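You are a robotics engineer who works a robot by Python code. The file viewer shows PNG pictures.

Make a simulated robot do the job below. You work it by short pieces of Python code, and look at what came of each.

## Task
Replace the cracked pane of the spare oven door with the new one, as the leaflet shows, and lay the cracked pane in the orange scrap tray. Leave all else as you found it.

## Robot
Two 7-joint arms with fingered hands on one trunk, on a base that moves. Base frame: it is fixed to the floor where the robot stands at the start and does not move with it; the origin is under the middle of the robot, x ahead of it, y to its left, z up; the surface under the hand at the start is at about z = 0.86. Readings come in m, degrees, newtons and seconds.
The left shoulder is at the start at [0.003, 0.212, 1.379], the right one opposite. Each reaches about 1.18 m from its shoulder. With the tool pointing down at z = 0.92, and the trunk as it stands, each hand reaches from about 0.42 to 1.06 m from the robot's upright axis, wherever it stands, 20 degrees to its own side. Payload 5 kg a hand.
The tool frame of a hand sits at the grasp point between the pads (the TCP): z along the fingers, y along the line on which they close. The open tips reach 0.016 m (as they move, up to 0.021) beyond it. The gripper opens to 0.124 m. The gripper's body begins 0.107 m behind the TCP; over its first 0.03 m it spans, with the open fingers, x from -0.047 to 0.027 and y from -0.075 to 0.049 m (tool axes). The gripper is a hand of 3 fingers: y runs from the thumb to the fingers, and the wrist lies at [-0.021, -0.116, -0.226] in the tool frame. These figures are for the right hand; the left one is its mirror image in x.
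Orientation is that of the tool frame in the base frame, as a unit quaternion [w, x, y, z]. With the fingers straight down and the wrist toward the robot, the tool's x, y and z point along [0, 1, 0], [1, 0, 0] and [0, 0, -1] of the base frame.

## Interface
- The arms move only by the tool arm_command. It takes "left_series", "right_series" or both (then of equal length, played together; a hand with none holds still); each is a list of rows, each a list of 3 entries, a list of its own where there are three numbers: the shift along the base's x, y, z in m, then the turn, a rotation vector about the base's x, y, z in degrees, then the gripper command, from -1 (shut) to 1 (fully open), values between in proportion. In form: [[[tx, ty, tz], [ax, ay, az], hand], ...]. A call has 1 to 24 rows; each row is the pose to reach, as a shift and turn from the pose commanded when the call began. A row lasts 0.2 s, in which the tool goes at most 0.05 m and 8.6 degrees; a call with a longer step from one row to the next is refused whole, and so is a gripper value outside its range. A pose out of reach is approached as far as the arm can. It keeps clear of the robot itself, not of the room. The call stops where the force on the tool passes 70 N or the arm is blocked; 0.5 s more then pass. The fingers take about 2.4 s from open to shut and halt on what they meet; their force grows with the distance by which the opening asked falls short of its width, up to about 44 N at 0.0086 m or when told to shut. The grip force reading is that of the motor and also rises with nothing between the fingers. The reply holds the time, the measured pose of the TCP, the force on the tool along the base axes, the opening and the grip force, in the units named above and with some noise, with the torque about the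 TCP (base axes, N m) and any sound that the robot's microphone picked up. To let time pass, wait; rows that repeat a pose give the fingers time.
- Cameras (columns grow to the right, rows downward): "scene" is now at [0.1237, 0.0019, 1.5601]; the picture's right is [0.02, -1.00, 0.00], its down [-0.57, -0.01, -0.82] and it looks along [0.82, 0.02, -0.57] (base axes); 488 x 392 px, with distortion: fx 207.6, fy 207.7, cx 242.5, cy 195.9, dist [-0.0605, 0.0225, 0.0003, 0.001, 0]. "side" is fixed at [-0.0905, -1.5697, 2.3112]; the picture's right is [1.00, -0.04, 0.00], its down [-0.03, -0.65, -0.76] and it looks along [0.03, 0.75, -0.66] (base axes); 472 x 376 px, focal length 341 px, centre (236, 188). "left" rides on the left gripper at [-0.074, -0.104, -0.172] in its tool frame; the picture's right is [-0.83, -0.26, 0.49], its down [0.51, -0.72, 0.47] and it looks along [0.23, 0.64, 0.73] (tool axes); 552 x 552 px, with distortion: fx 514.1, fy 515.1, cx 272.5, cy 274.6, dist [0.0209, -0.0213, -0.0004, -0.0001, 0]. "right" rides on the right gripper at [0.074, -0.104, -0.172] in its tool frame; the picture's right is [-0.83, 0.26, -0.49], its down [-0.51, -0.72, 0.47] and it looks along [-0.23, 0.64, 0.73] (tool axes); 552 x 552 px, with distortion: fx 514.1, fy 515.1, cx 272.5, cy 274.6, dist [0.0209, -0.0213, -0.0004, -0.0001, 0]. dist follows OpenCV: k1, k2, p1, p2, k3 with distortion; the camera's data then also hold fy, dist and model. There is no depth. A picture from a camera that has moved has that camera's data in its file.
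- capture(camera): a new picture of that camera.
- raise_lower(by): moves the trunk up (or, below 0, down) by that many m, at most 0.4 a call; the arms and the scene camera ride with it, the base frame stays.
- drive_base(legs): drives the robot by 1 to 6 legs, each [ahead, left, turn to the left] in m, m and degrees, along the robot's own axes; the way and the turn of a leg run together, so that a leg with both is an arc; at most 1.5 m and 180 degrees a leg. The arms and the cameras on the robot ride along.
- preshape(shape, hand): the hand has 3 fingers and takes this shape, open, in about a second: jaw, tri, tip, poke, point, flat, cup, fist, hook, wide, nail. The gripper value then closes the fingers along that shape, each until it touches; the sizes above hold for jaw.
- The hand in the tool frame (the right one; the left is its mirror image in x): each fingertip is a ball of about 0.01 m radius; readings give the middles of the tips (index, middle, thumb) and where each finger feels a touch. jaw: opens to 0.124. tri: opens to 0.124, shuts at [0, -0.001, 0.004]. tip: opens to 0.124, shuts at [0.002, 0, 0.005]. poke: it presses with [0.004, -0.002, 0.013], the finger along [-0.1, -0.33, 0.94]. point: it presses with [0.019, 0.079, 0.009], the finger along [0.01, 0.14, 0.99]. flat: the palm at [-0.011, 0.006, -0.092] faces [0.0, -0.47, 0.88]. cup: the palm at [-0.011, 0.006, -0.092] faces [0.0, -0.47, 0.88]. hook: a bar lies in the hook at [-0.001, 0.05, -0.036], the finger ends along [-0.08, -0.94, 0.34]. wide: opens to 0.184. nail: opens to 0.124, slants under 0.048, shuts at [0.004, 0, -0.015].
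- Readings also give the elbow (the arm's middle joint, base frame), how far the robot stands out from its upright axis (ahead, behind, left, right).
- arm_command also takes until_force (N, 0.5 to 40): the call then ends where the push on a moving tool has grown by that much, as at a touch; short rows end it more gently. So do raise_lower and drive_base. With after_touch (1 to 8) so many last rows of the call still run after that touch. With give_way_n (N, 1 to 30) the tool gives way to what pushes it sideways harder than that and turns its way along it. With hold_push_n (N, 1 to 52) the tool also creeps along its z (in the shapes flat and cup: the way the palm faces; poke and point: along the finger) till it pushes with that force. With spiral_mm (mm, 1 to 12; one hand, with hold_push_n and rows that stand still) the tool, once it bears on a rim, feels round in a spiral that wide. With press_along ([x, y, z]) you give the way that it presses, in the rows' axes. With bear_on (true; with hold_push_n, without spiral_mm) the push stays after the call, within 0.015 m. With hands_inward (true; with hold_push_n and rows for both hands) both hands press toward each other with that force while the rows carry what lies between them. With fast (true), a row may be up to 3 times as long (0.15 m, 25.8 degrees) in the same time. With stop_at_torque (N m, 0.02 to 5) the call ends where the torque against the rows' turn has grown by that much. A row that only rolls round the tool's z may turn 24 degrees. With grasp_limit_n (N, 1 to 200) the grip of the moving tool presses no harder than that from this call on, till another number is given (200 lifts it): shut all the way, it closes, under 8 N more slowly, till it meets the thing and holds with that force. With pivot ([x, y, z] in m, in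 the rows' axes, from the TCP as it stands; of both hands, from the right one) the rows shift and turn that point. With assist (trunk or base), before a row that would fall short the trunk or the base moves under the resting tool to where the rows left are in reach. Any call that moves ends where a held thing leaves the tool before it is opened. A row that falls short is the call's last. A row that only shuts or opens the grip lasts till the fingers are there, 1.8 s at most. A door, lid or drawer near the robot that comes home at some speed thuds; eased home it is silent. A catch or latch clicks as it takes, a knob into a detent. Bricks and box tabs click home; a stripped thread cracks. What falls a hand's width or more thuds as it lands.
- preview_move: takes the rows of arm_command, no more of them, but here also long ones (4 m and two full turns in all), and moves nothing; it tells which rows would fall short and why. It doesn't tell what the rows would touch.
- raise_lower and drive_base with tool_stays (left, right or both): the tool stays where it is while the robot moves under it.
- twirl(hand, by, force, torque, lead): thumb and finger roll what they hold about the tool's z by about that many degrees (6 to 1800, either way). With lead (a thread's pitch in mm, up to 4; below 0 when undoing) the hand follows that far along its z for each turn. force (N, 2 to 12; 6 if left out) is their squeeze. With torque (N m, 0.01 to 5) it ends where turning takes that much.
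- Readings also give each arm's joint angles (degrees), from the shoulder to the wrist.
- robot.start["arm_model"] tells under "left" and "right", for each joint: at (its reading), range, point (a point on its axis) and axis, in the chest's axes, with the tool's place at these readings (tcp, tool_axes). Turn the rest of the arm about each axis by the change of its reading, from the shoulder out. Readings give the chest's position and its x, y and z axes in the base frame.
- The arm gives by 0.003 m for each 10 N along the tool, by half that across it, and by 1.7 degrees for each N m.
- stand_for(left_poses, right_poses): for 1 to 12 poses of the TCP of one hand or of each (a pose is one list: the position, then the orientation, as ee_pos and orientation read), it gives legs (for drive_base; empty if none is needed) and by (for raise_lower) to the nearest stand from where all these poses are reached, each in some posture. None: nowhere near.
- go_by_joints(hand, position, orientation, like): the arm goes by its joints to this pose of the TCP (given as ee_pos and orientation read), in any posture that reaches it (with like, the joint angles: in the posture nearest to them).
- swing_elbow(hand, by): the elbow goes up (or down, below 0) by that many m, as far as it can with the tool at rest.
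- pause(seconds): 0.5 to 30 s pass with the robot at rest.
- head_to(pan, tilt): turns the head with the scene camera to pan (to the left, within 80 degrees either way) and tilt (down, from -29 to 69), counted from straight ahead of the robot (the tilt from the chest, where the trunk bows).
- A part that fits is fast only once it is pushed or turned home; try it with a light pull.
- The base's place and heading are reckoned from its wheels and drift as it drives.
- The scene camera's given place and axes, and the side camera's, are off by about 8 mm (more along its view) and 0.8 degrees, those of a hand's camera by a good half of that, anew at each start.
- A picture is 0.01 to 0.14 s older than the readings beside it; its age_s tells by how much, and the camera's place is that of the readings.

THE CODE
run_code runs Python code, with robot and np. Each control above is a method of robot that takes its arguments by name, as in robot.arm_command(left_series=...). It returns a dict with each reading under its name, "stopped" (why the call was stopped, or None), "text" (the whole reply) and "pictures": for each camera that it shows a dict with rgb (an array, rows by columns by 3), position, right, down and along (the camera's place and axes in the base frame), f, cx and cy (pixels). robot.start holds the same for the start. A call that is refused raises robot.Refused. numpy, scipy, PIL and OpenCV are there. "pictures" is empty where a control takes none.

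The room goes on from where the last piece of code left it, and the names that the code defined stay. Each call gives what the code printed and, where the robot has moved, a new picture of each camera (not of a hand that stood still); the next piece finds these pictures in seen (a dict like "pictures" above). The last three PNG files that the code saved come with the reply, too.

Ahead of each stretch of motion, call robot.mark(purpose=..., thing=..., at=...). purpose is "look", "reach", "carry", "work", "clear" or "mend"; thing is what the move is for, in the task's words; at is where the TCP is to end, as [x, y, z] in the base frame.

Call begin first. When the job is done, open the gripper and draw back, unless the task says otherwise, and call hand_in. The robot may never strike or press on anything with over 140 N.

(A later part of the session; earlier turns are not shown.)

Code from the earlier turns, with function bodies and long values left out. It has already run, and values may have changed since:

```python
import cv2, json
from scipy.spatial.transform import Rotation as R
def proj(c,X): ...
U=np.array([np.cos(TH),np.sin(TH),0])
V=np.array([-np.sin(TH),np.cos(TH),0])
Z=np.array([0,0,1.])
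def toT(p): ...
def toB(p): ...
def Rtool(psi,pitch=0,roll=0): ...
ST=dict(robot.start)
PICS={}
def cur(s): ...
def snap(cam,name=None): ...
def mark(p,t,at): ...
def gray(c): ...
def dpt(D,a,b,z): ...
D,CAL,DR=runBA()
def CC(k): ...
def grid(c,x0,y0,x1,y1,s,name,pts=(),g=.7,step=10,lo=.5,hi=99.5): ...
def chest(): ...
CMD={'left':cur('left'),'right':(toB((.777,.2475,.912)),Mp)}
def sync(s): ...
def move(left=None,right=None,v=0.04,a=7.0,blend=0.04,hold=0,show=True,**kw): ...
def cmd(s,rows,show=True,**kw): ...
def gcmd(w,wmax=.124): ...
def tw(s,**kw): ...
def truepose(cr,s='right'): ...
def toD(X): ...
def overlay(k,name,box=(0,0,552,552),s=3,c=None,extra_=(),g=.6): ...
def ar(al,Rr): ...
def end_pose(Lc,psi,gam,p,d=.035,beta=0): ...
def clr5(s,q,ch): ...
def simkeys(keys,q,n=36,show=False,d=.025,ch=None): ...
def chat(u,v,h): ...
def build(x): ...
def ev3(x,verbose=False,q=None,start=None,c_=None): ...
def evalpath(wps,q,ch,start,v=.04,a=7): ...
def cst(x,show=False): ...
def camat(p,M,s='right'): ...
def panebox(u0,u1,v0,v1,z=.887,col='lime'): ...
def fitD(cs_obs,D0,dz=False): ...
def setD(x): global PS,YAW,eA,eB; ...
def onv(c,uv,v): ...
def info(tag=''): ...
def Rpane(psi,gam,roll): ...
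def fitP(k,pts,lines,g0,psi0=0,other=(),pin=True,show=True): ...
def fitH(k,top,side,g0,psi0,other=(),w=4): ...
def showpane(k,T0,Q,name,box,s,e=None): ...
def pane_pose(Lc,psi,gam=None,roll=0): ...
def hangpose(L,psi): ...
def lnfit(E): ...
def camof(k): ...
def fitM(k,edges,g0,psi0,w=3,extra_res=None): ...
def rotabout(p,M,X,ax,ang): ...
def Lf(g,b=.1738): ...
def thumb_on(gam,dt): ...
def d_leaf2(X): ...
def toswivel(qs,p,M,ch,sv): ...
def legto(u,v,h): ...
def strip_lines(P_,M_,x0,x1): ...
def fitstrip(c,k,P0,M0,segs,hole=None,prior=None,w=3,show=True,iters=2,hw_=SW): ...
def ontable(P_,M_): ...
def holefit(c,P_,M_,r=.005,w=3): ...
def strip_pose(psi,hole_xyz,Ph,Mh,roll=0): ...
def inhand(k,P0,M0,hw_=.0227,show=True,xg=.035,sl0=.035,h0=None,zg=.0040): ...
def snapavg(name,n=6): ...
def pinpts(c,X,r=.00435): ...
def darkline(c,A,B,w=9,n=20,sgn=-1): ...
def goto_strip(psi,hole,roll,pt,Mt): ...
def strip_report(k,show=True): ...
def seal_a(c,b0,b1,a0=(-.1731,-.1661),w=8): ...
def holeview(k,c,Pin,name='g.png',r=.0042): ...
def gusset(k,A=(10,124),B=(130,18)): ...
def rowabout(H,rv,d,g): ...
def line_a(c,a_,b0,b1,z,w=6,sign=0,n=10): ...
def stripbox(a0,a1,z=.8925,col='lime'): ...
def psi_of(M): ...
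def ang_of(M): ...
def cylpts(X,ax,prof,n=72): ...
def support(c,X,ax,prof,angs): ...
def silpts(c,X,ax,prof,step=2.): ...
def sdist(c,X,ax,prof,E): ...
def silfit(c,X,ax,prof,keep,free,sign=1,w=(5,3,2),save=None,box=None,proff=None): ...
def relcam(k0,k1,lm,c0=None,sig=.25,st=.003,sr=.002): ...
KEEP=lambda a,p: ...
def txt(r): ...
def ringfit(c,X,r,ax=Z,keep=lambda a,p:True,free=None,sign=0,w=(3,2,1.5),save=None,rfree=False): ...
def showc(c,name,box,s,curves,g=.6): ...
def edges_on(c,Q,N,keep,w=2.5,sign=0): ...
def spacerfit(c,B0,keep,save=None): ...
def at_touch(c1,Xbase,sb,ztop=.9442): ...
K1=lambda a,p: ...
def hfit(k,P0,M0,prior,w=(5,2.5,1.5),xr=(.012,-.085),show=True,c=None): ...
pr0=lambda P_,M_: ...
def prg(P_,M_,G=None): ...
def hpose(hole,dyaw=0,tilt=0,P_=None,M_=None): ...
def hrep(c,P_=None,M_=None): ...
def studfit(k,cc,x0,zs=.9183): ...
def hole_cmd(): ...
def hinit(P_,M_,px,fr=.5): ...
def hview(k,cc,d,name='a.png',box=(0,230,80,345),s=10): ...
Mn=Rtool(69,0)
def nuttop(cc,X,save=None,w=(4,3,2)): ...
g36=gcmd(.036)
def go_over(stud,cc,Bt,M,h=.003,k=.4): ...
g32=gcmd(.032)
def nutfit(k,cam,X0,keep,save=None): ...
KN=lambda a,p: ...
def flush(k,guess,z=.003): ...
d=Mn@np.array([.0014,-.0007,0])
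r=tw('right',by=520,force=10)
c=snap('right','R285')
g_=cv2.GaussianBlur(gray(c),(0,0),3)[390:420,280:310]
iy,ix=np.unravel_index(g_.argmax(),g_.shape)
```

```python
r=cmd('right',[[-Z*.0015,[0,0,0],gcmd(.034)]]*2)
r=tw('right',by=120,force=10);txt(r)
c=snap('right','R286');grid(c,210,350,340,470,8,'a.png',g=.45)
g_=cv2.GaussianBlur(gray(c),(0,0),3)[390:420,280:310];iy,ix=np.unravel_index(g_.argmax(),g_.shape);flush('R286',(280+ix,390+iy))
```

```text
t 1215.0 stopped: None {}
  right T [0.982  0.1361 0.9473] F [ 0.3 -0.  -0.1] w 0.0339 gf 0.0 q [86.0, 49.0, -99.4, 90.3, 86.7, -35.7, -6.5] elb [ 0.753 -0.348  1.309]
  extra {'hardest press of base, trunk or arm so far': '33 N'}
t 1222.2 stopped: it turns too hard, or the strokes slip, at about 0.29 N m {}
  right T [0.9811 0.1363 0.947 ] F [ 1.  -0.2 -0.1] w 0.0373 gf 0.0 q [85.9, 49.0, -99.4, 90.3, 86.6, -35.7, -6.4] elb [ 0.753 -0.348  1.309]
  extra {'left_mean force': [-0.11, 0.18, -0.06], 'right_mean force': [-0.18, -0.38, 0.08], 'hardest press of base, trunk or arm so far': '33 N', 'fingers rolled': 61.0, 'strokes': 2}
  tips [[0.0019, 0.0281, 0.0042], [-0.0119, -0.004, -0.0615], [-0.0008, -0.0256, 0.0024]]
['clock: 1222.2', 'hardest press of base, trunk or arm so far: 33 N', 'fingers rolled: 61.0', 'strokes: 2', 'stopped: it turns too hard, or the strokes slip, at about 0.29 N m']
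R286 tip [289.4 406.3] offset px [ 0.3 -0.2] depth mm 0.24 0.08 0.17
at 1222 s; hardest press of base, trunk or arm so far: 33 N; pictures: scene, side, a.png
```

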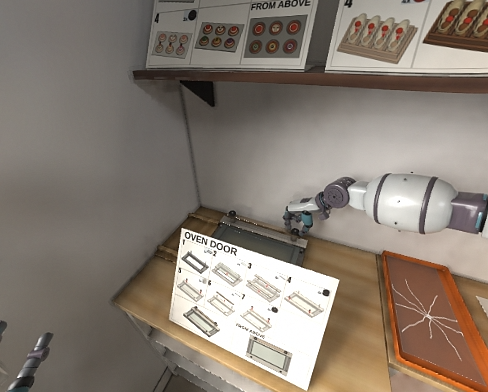

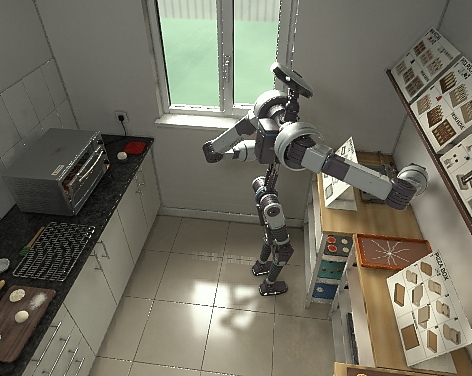

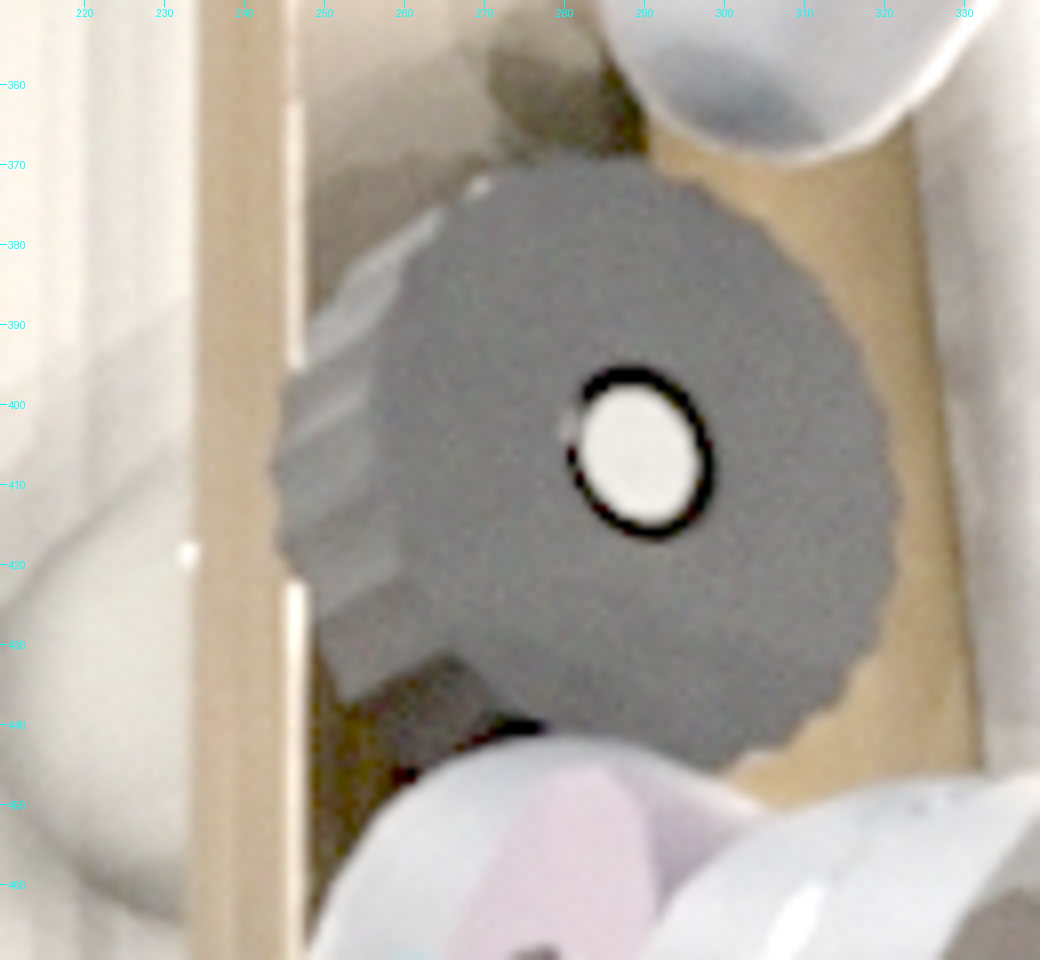

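```python
sync('right');p0,M0_=CMD['right'];q0=np.array(ST['right_joint angles']);ch=chest()
D0=dict(u=1.0159,v=.2452,yaw=.0037);bG=-.098;zG=.925
GP=np.array([.001,-.001,.004])
Gs=dpt(D,0,bG,zG);Ge=dpt(D0,0,bG,zG);print(toT(Gs),toT(Ge))
for ps,pit,pit2 in((5,-8,-25),(8,-8,-32),(12,-8,-32)):
    M1=Rtool(ps,pit);M2=Rtool(ps,pit2);g1=Gs-M1@GP;mid=toB((.994,toT(Ge)[1],zG));g2=mid-M1@GP
    TH=np.array([0,-.025,.003]);th_end=Ge-U*(.011+.009);g3=th_end-M2@TH
    w=[(p0+Z*.025-U*.003,M0_,g36),(g1+Z*.04-U*.012,Rtool(25,-6),g36),(g1+Z*.022-U*.002,M1,g36),(g1,M1,g36)]
    a1=evalpath(w,q0,ch,CMD['right']);a2=evalpath([(g2,M1,-1)],np.array(a1[3],float),ch,(g1,M1));a3=evalpath([(mid-U*.02-M2@TH,M2,g32),(g3,M2,g32)],np.array(a2[3],float),ch,(g2,M1))
    print(ps,pit,pit2,'\n ',a1,'\n ',a2,'\n ',a3)
```

```text
[0.9801 0.1794 0.925 ] [1.0163 0.1472 0.925 ]
5 -8 -25 
  (12, {'leaf': (0.066, 'fore'), 'rear': (0.024, 'finger')}, 40, [77, 40, -93, 100, 26, -73, 92], 90) 
  (4, {'leaf': (0.067, 'fore'), 'rear': (0.01, 'finger')}, 42, [77, 43, -93, 100, 26, -71, 90], 91) 
  (4, {'leaf': (0.036, 'fore'), 'rear': (-0.0, 'finger')}, 39, [74, 43, -96, 101, 4, -73, 100], 91)
8 -8 -32 
  (11, {'leaf': (0.067, 'fore'), 'rear': (0.023, 'finger')}, 41, [78, 41, -94, 100, 26, -71, 90], 90) 
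  (4, {'leaf': (0.069, 'fore'), 'rear': (0.009, 'finger')}, 44, [78, 44, -94, 100, 26, -68, 88], 92) 
  (5, {'leaf': (0.027, 'fore'), 'rear': (0.005, 'finger')}, 39, [73, 44, -97, 103, -6, -73, 104], 92)
12 -8 -32 
  (11, {'rear': (0.023, 'finger')}, 41, [78, 42, -94, 100, 26, -67, 87], 91) 
  (4, {'rear': (0.009, 'finger')}, 44, [78, 45, -94, 100, 26, -64, 85], 92) 
  (5, {'leaf': (0.03, 'fore'), 'rear': (0.004, 'finger')}, 38, [72, 45, -96, 103, -8, -68, 102], 92)
at 1222 s; hardest press of base, trunk or arm so far: 33 N; pictures: none, as the robot has not moved
```

```python
M1=Rtool(8,-8);g1=Gs-M1@GP
w=[(p0+Z*.022-U*.002,M0_,g36),(g1+Z*.04-U*.008-V*.012,Rtool(28,-6),g36),(g1+Z*.022-U*.001,M1,g36),(g1,M1,g36)]
mark('reach','spare oven door',g1)
r=move(right=w,v=.02,a=7,blend=.012,hold=2,until_force=None) if False else move(right=w,v=.02,a=7,blend=.012,hold=2)
c=snap('right','R287');cc=CC('R287');info();pt,Mt=truepose(cc);print('pinch in door frame',toD(pt+Mt@GP),ang_of(Mt))
overlay('R287','a.png',s=2,extra_=[(dpt(D,-.011,-.165,.9312),dpt(D,-.011,.165,.9312),'lime'),(dpt(D,.011,-.165,.9312),dpt(D,.011,.165,.9312),'lime')])
```

```text
t 1225.2 stopped: None {}
  right T [0.9792 0.1802 0.9295] F [-1.   0.5  0.1] w 0.0363 gf 0.1 q [76.4, 40.7, -92.2, 99.7, 25.9, -70.7, 88.2] elb [ 0.755 -0.286  1.245]
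  extra {'left_mean force': [0.21, 0.11, -0.32], 'right_mean force': [0.24, -0.13, -0.43], 'hardest press of base, trunk or arm so far': '33 N'}
 F [-1.   0.5  0.1] tq [0.02 0.01 0.02] w 0.0363 gf 0.1
  tips [[1.7, 27.1, 4.7], [-13.4, -4.0, -57.1], [0.3, -29.4, 4.7]] touch rel None torque [0.02 0.01 0.02]
pinch in door frame [-0.0015 -0.097   0.9254] (np.float64(8.4), array([-7.6,  0.1, -0. ]))
at 1225 s; hardest press of base, trunk or arm so far: 33 N; pictures: scene, right, side, a.png
```

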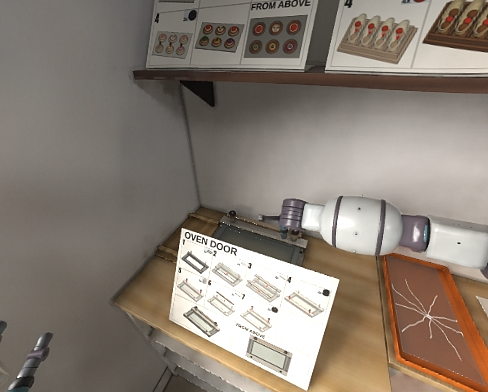

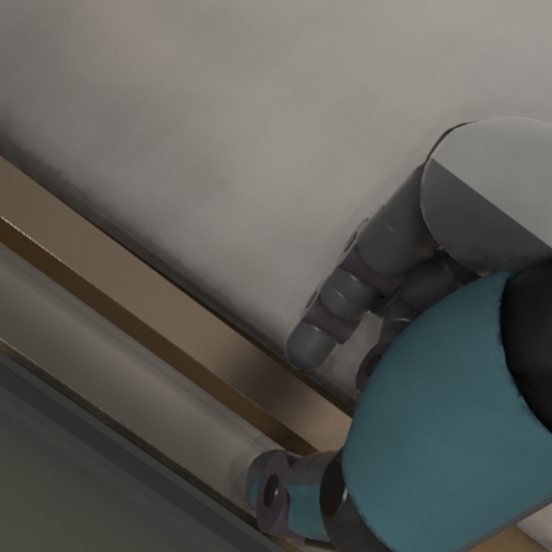

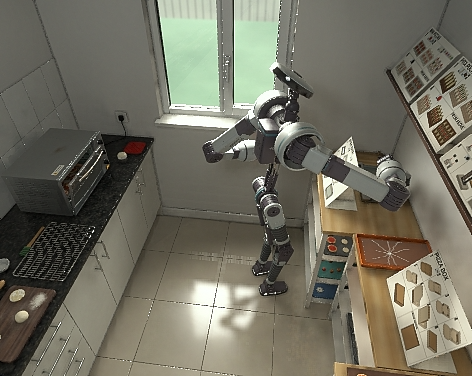

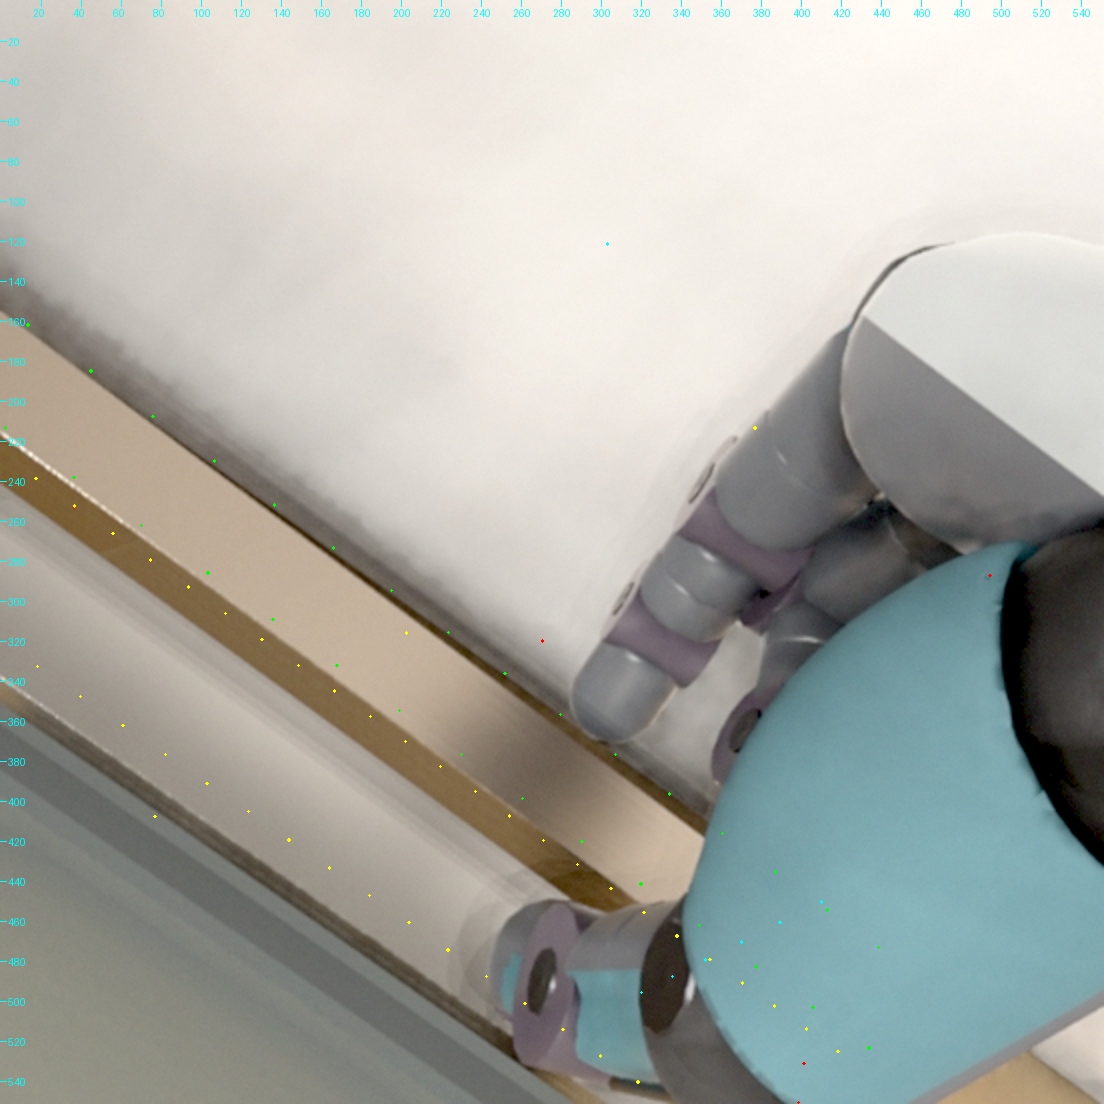

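```python
import inspect
from PIL import Image
c=snap('scene','S300'); Image.fromarray(c['rgb']).resize((1220,980),Image.BICUBIC).save('s.png')
c=snap('side','D300'); Image.fromarray(c['rgb']).resize((1180,940),Image.BICUBIC).save('d.png')
c=snap('right','R300'); Image.fromarray(c['rgb']).resize((1104,1104),Image.BICUBIC).save('r.png')
print({k:ST[k] for k in ST if 'right' in k})
```

```text
{'right_ee_pos': [0.9956, 0.0074, 0.9295], 'right_orientation': [0.048, 0.716, 0.695, 0.046], 'right_force': [-0.9, 0.7, 0.1], 'right_wrist_torque': [0.02, 0.01, 0.02], 'right_grip_width': 0.0363, 'right_gripper_force': 0.1, 'right_shape': 'tip', 'right_fingertips': [[0.0017, 0.0271, 0.0047], [-0.0134, -0.004, -0.0571], [0.0003, -0.0294, 0.0047]], 'right_joint angles': [76.4, 40.7, -92.2, 99.7, 25.9, -70.7, 88.2], 'right_elbow': [0.6935, -0.4129, 1.2448], "right joints allow a turn about the tool's z of": [110.0, -60.0], 'right_touch': [[0.003, 0.0137, 0.0054], None, [0.0, -0.0145, 0.0032]], 'stopped in row 12 (right hand)': "the force on the tool changed by as much as was asked; the commanded pose now lies on the row's line, as far along as the tool got", 'right_mean force': [0.24, -0.13, -0.43], 'the right wrist leant on something, up to 24 N': '', 'the right wrist leant on something, up to 7 N': '', 'stopped in row 4 (right hand)': "the force on the tool changed by as much as was asked; the commanded pose now lies on the row's line, as far along as the tool got", 'stopped in row 7 (right hand)': "the force on the tool changed by as much as was asked; the commanded pose now lies on the row's line, as far along as the tool got", 'stopped in row 6 (right hand)': "the force on the tool changed by as much as was asked; the commanded pose now lies on the row's line, as far along as the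 tool got", 'stopped in row 5 (right hand)': "the force on the tool changed by as much as was asked; the commanded pose now lies on the row's line, as far along as the tool got", 'stopped in row 9 (right hand)': "the force on the tool changed by as much as was asked; the commanded pose now lies on the row's line, as far along as the tool got", 'stopped in row 8 (right hand)': "the force on the tool changed by as much as was asked; the commanded pose now lies on the row's line, as far along as the tool got", 'stopped in row 3 (right hand)': 'the held thing left the tool; the commanded pose is now the measured one', 'right_still pressing with': 8.5, 'stopped in row 10 (right hand)': "the force on the tool changed by as much as was asked; the commanded pose now lies on the row's line, as far along as the tool got", 'stopped in row 14 (right hand)': "the force on the tool changed by as much as was asked; the commanded pose now lies on the row's line, as far along as the tool got", 'the right tool went since the first touch': [0.0005, 0.0001, 0.0001], 'stopped in row 13 (right hand)': "the force on the tool changed by as much as was asked; the commanded pose now lies on the row's line, as far along as the tool got"}
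at 1225 s; hardest press of base, trunk or arm so far: 33 N; pictures: s.png, d.png, r.png
```

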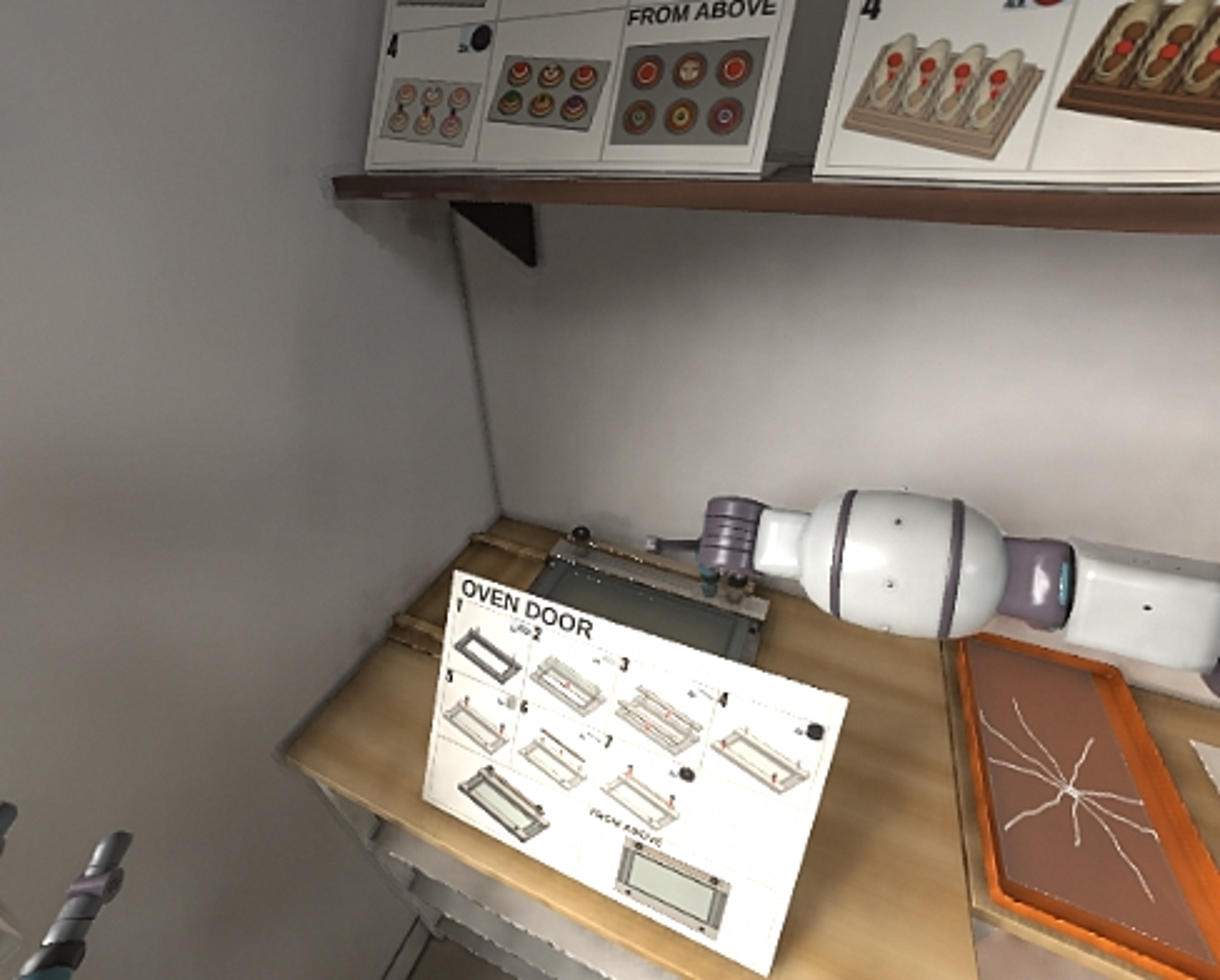

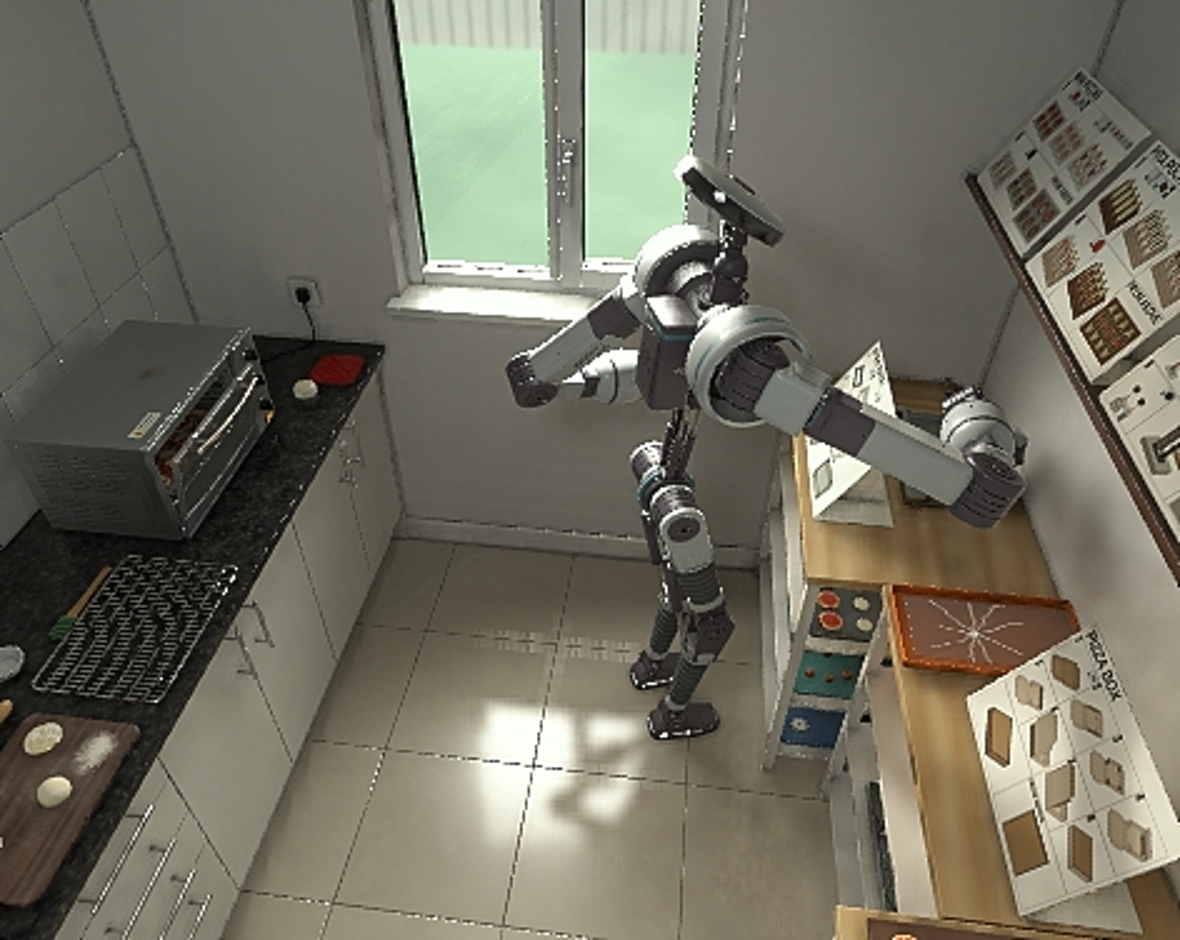

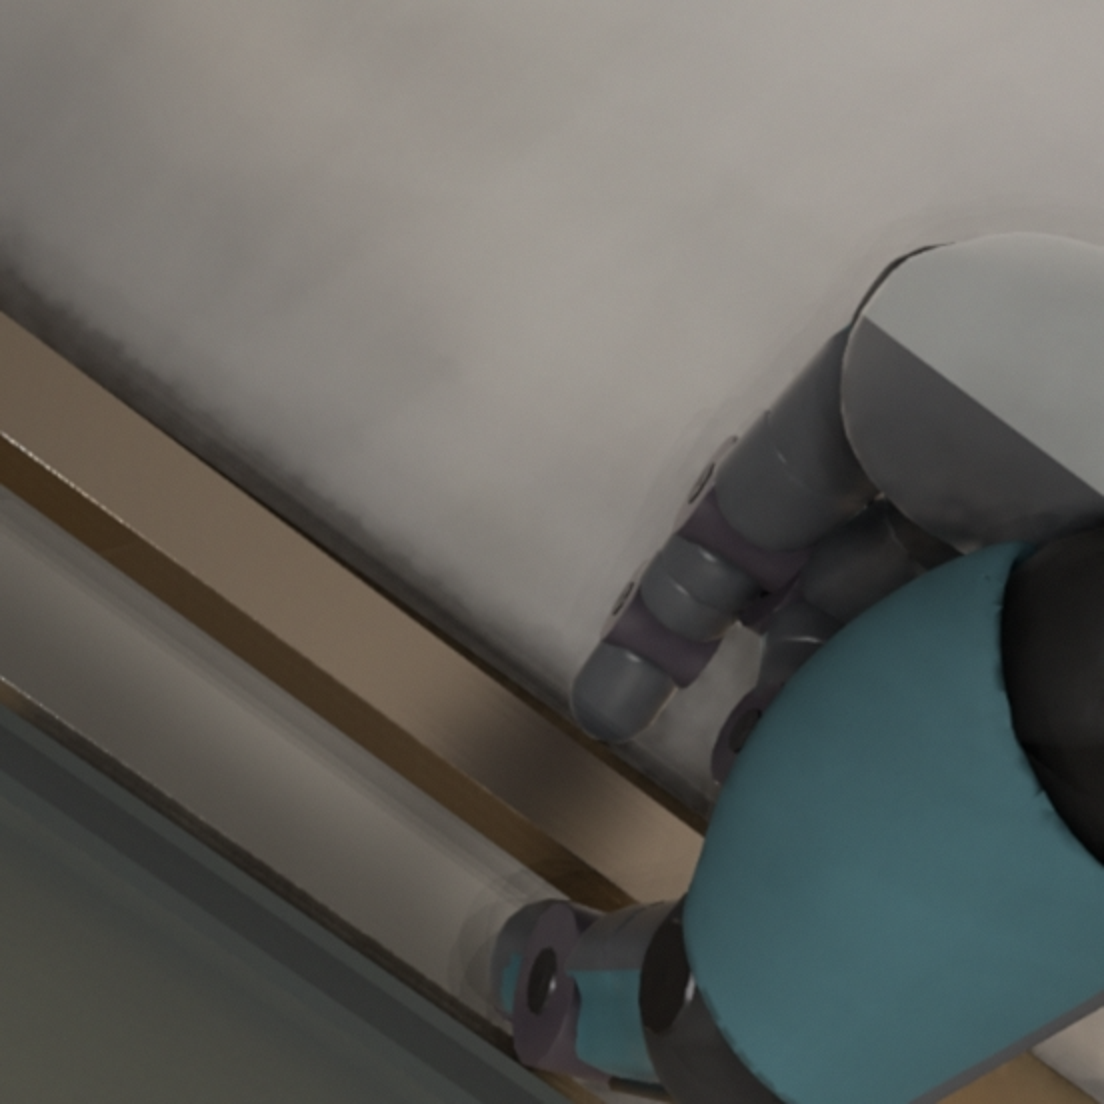

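```python
M1=CMD['right'][1]
GA=toB((0.9895,0.146,0.925)); gA=GA-M1@GP
print(toT(CMD['right'][0]),toT(gA))
q=np.array(ST['right_joint angles'])
print(evalpath([(gA,M1,-1)],q,chest(),CMD['right']))
mark('work','spare oven door',gA)
r=cmd('right',[[[0,0,0],[0,0,0],-1]],grasp_limit_n=40)
print(r['text'][:900])
```

```text
[0.9807 0.1785 0.9291] [0.9901 0.1451 0.9291]
(4, {'leaf': (0.067, 'fore'), 'rear': (0.014, 'finger')}, 43, [76, 44, -92, 101, 26, -69, 88], 90)
t 1226.5 stopped: None {}
  right T [0.9772 0.1793 0.9425] F [-7.6 -3.4 27.8] w 0.0035 gf 13.6 q [76.7, 40.8, -91.8, 100.2, 26.4, -71.3, 88.3] elb [ 0.757 -0.286  1.249]
  extra {'left_mean force': [0.13, -0.03, 0.02], 'right_mean force': [-2.23, -0.45, 6.6], 'hardest press of base, trunk or arm so far': '33 N'}
clock: 1226.5
left_ee_pos: [0.413, 0.4647, 1.1197]
left_orientation: [0.45, 0.375, 0.504, 0.635]
left_force: [-0.6, 0.4, -0.3]
left_mean force: [0.13, -0.03, 0.02]
left_wrist_torque: [-0.01, -0.01, -0.02]
left_grip_width: 0.1005
left_gripper_force: 0.0
left_shape: jaw
left_fingertips: [[-0.0087, 0.0594, 0.0045], [0.0155, 0.0604, 0.0048], [0.0001, -0.0614, 0.0046]]
left_joint angles: [-44.9, 12.3, 23.4, 126.8, 21.4, 59.1, 4.9]
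left_elbow: [-0.168, 0.2452, 1.062]
right_ee_pos: [0.9935, 0.0069, 0.9425]
right_orientation: [0.048, 0.718, 0.693, 0.051]
right_force: [-8.1, -2.0, 27.8]
right_mean force: [-2.23, -0.45, 6.6]
right_wrist_torque: [-0.03, 0.17, -0.05]
right_grip_width: 0.0035
right_gripper_force: 13.6
right_shape: tip
right_fingertips: [[0.0026, 0.0114, 0.006], [-0.0134, -0.004, -0.0571], [0.0005, -0.0166, 0.0043]]
right_joint angles: [76.7, 40.8, -91.8, 100.2, 26.4, -71.3, 88.3]
rig
at 1227 s; hardest press of base, trunk or arm so far: 33 N; pictures: scene, right, left, side
```

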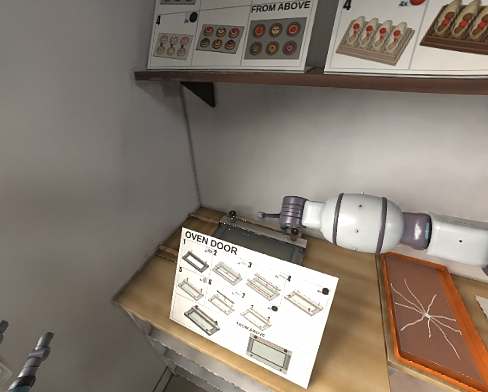

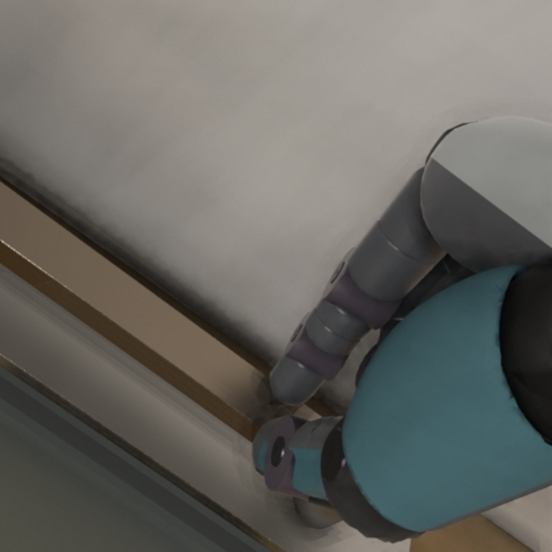

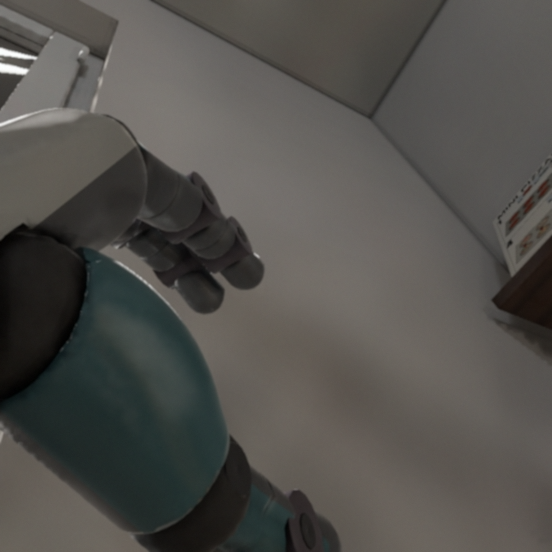

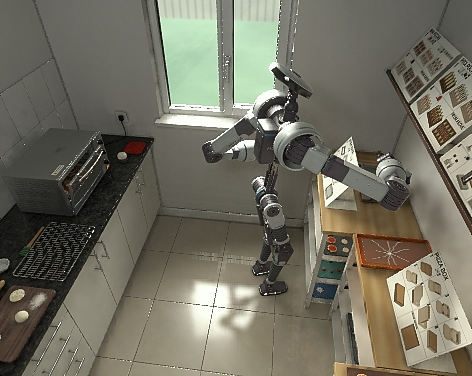

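```python
c=snap('right','R301')
print(ST['right_touch'])
p,M=cur('right')
for t in ST['right_fingertips']: print(toT(p+M@np.array(t)))
for t in ST['right_touch']:
    if t: print('touch',toT(p+M@np.array(t)))
```

```text
[[0.003, 0.0137, 0.0054], None, [0.0, -0.0145, 0.0032]]
[0.9889 0.1836 0.9382]
[0.9673 0.164  0.9984]
[0.9614 0.1777 0.9359]
touch [0.991  0.1843 0.9391]
touch [0.9634 0.1774 0.9373]
at 1227 s; hardest press of base, trunk or arm so far: 33 N; pictures: none, as the robot has not moved
```

```python
print(r['text'][880:2000])
for k in('R300','R301'):
    c=CC(k);pts=[]
    def L(a,z,col):
        for x in proj(c,np.linspace(dpt(D,a,-.12,z),dpt(D,a,.03,z),30)): pts.append((x[0],x[1],col))
    L(-.011,.9312,'red');L(.011,.9312,'red');L(-.011,.9212,'yellow');L(-.011,.9112,'cyan')
    L(-.018,.8923,'lime')
    grid(PICS[k],0,130,400,552,3,k+'.png',pts,g=.7,step=20)
```

```text
.4, -71.3, 88.3]
right_elbow: [0.6954, -0.4128, 1.2494]
right joints allow a turn about the tool's z of: [110.0, -60.0]
trunk travel left (down, up): [-0.564, 0.0]
robot x, y, heading: [0.2326, -0.0054, 11.8]
stands out: [0.79, 0.425, 0.485, 0.577]
chest position: [0.2135, -0.007, 1.3823]
chest axes: [[0.9719, 0.2078, -0.1107], [-0.2091, 0.9779, -0.0005], [0.1082, 0.0236, 0.9939]]
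head pan, tilt: [1.1, 34.8]
hardest press of base, trunk or arm so far: 33 N
stops so far: 5
at 1227 s; hardest press of base, trunk or arm so far: 33 N; pictures: R300.png, R301.png
```

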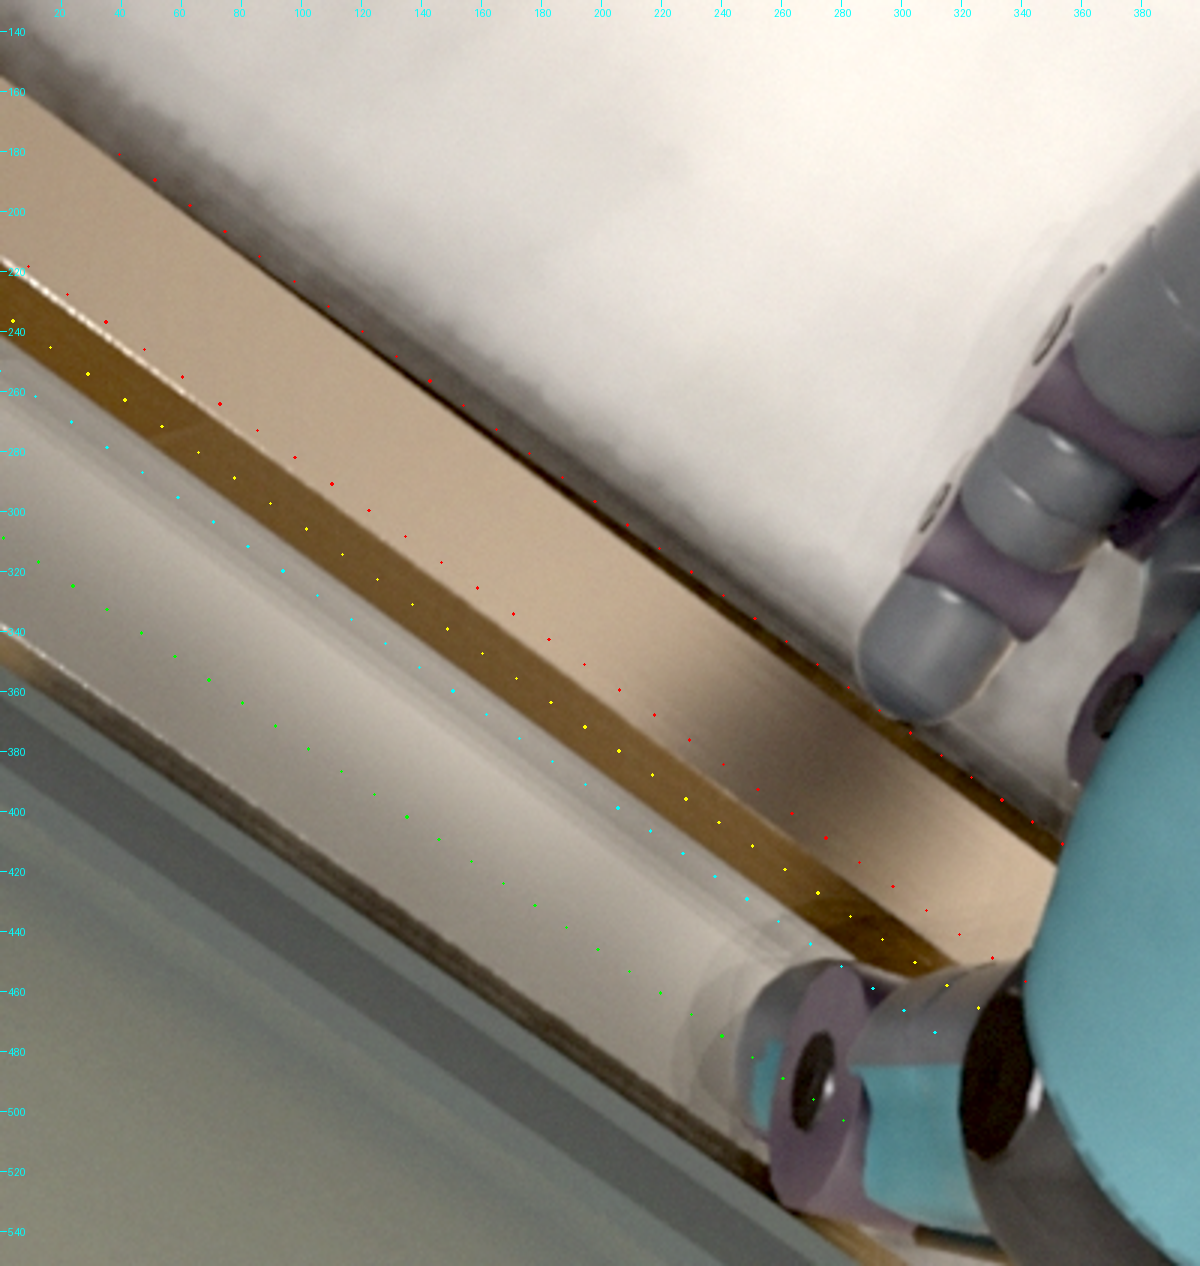

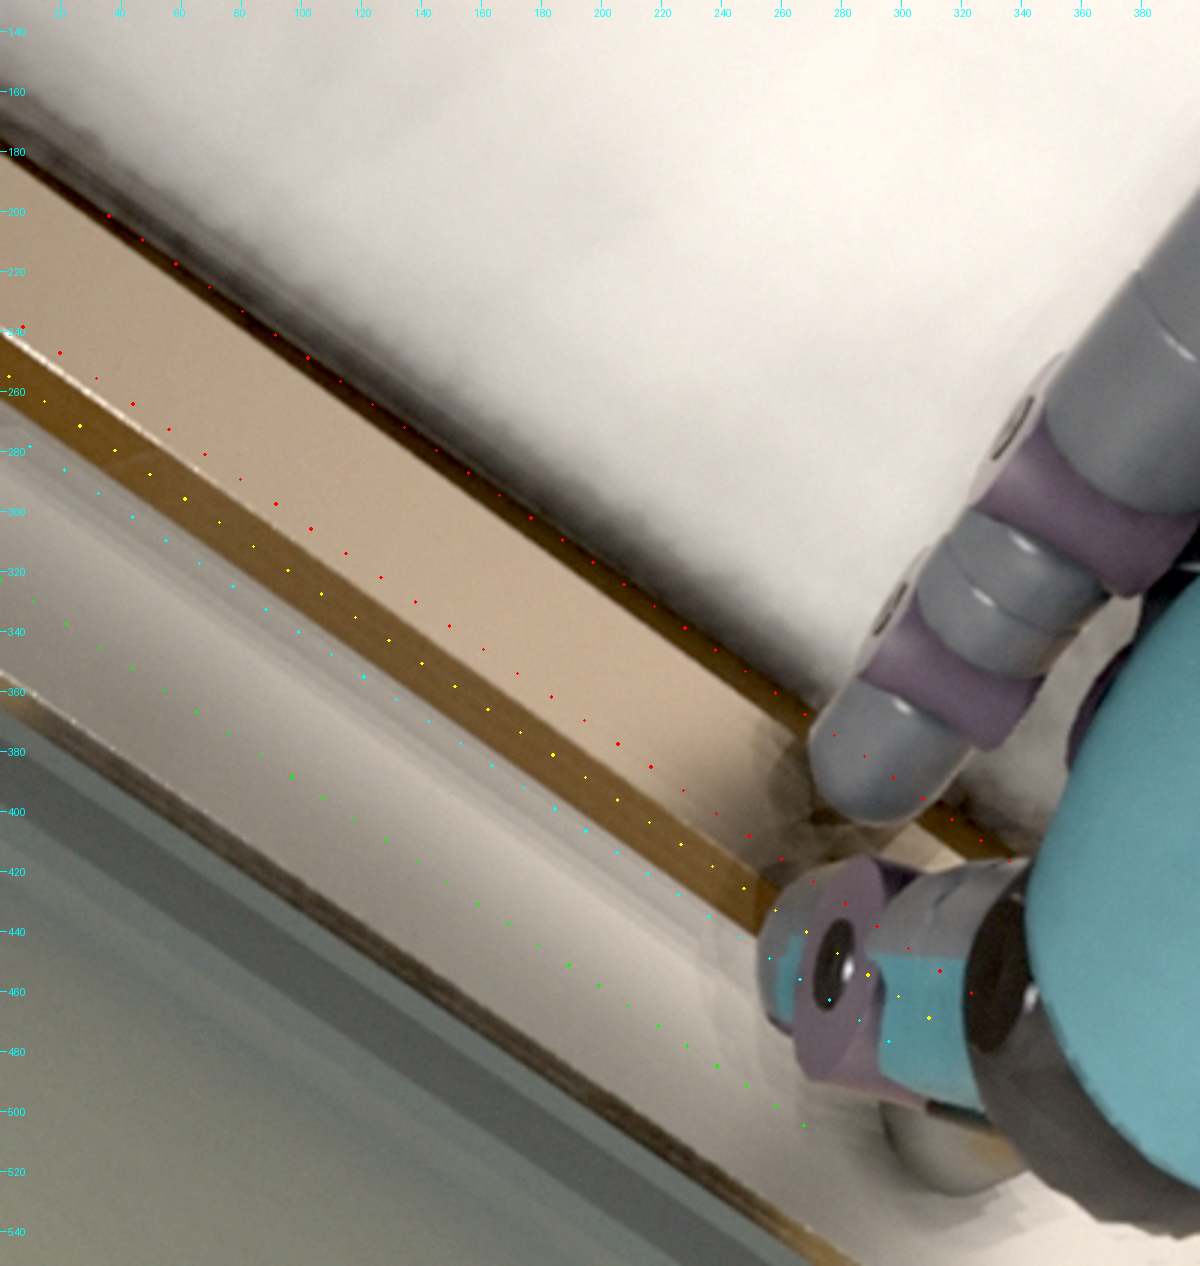

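```python
M2=Rtool(8,-6)
G2=toB((0.9795,0.1795,0.9205)); g2=G2-M2@GP
p0=CMD['right'][0].copy()
mark('mend','spare oven door',g2)
rv=R.from_matrix(M2@CMD['right'][1].T).as_rotvec(degrees=True)
d=g2-p0;up=np.array([0,0,1.])
rows=[[up*.008,[0,0,0],g36],[up*.013,[0,0,0],g36],[up*.014+d*[.5,.5,0],rv*.5,g36],[up*.011+d*[1,1,0],rv,g36],[up*.005+d*[1,1,0],rv,g36],[up*-.001+d*[1,1,0],rv,g36],[d,rv,g36]]
r=cmd('right',rows,grasp_limit_n=28)
PICS['R302']=r['pictures']['right'] if 'right' in r['pictures'] else None
c=snap('right','R302')
p,M=cur('right')
for t in ST['right_fingertips']: print(toT(p+M@np.array(t)))
```

```text
t 1228.6 stopped: None {}
  right T [0.9796 0.1798 0.9271] F [-0.2 -0.1  0.8] w 0.0324 gf 0.0 q [76.5, 40.4, -92.1, 98.8, 27.9, -70.5, 87.4] elb [ 0.759 -0.284  1.242]
  extra {'hardest press of base, trunk or arm so far': '33 N'}
[1.0068 0.1849 0.9248]
[0.9715 0.1651 0.9834]
[0.9512 0.1762 0.9192]
at 1229 s; hardest press of base, trunk or arm so far: 33 N; pictures: scene, right, left, side
```

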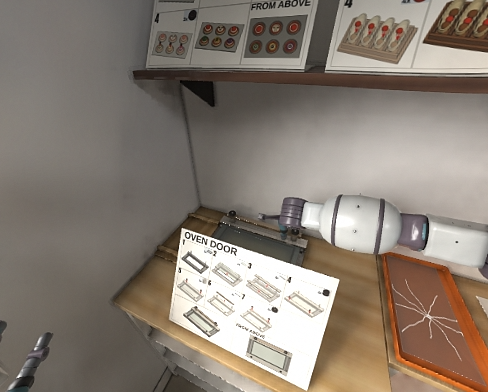

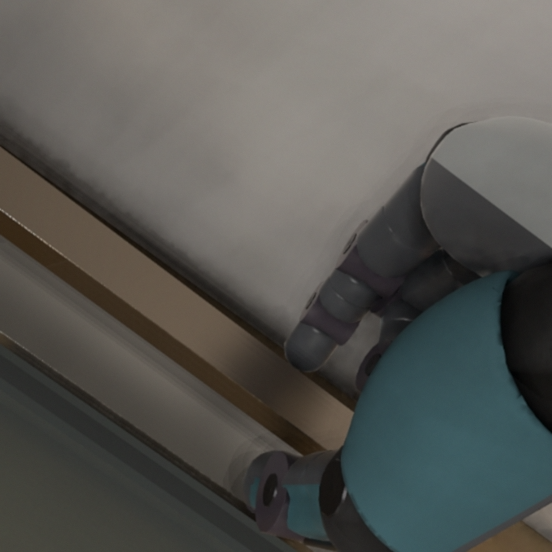

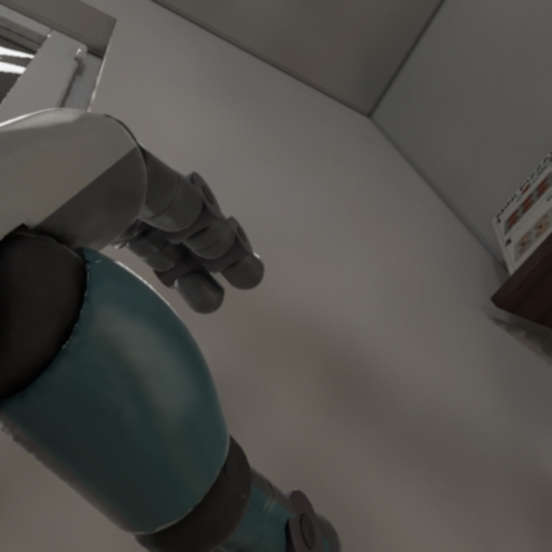

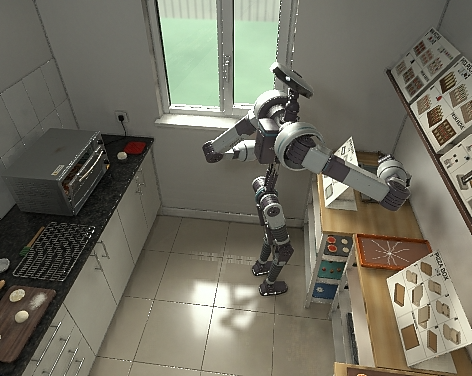

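```python
print(toT(CMD['right'][0]), ST['right_fingertips'])
mark('reach','spare oven door',CMD['right'][0]+[0,0,-.002])
r=cmd('right',[[[0,0,-.002],[0,0,0],g36],[[0,0,-.002],[0,0,0],-1]],grasp_limit_n=28)
p,M=cur('right')
for t in ST['right_fingertips']: print(toT(p+M@np.array(t)))
print([l for l in r['text'].split('\n') if 'touch' in l])
```

```text
[0.9802 0.1786 0.9246] [[0.0012, 0.0273, 0.0052], [-0.0134, -0.004, -0.0571], [0.0004, -0.0293, 0.0048]]
t 1230.0 stopped: None {}
  right T [0.9785 0.1818 0.9301] F [-2.7 -0.6 14.7] w 0.0014 gf 4.9 q [76.6, 40.4, -91.9, 98.9, 28.1, -70.6, 87.4] elb [ 0.758 -0.279  1.246]
  extra {'right_touch': [[0.0034, 0.0112, 0.0066], None, [-0.002, -0.012, 0.0061]], 'hardest press of base, trunk or arm so far': '33 N'}
[0.9951 0.1868 0.9251]
[0.9704 0.1669 0.9864]
[0.9606 0.1793 0.9223]
['right_touch: [[0.0034, 0.0112, 0.0066], -, [-0.002, -0.012, 0.0061]]']
at 1230 s; hardest press of base, trunk or arm so far: 33 N; pictures: scene, right, side
```

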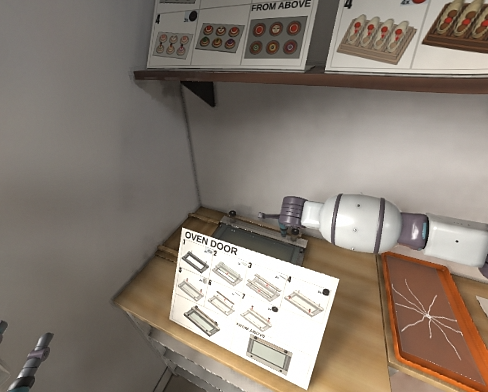

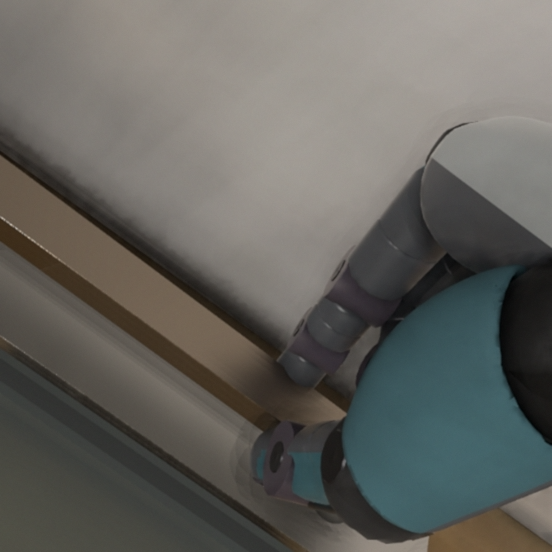

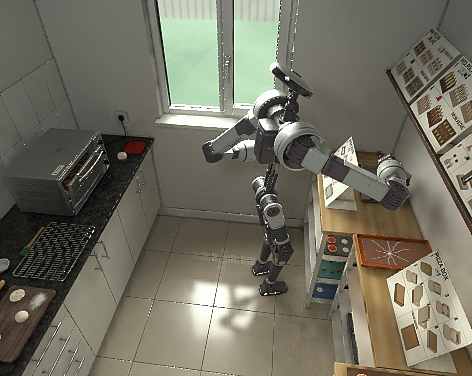

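```python
c=snap('right','R303'); s_=snap('scene','S303')
dT=0.004*U-0.015*V
mark('work','spare oven door',CMD['right'][0]+dT+[0,0,.006])
rows=[[dT*f+np.array([0,0,h]),[0,0,0],-1] for f,h in((0.05,.004),(.3,.006),(.65,.006),(1,.006))]
r=cmd('right',rows,until_force=35)
c=snap('right','R304'); s_=snap('scene','S304')
p,M=cur('right')
for t in ST['right_fingertips']: print(toT(p+M@np.array(t)))
print([l for l in r['text'].split('\n') if 'touch' in l or 'torque' in l])
a=np.hstack([PICS[k]['rgb'][195:270,205:330] for k in('S303','S304')])
Image.fromarray(a).resize((1500,450),Image.BICUBIC).save('s.png')
```

```text
t 1231.3 stopped: stopped in row 4 (right hand): the force on the tool changed by as much as was asked; the commanded pose now lies on the row's line, as far along as the tool got {}
  right T [0.9805 0.1808 0.9479] F [-1.7  2.6 17.8] w 0.0 gf 12.5 q [77.2, 41.0, -90.9, 99.7, 28.9, -70.8, 86.7] elb [ 0.758 -0.286  1.25 ]
  extra {'hardest press of base, trunk or arm so far': '33 N'}
[0.9901 0.1861 0.9433]
[0.9718 0.166  1.0035]
[0.9717 0.1793 0.9437]
['left_wrist_torque: [-0.02, -0.03, -0.03]', 'right_wrist_torque: [0.13, 0.22, -0.04]']
at 1231 s; hardest press of base, trunk or arm so far: 33 N; pictures: scene, right, side, s.png
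```

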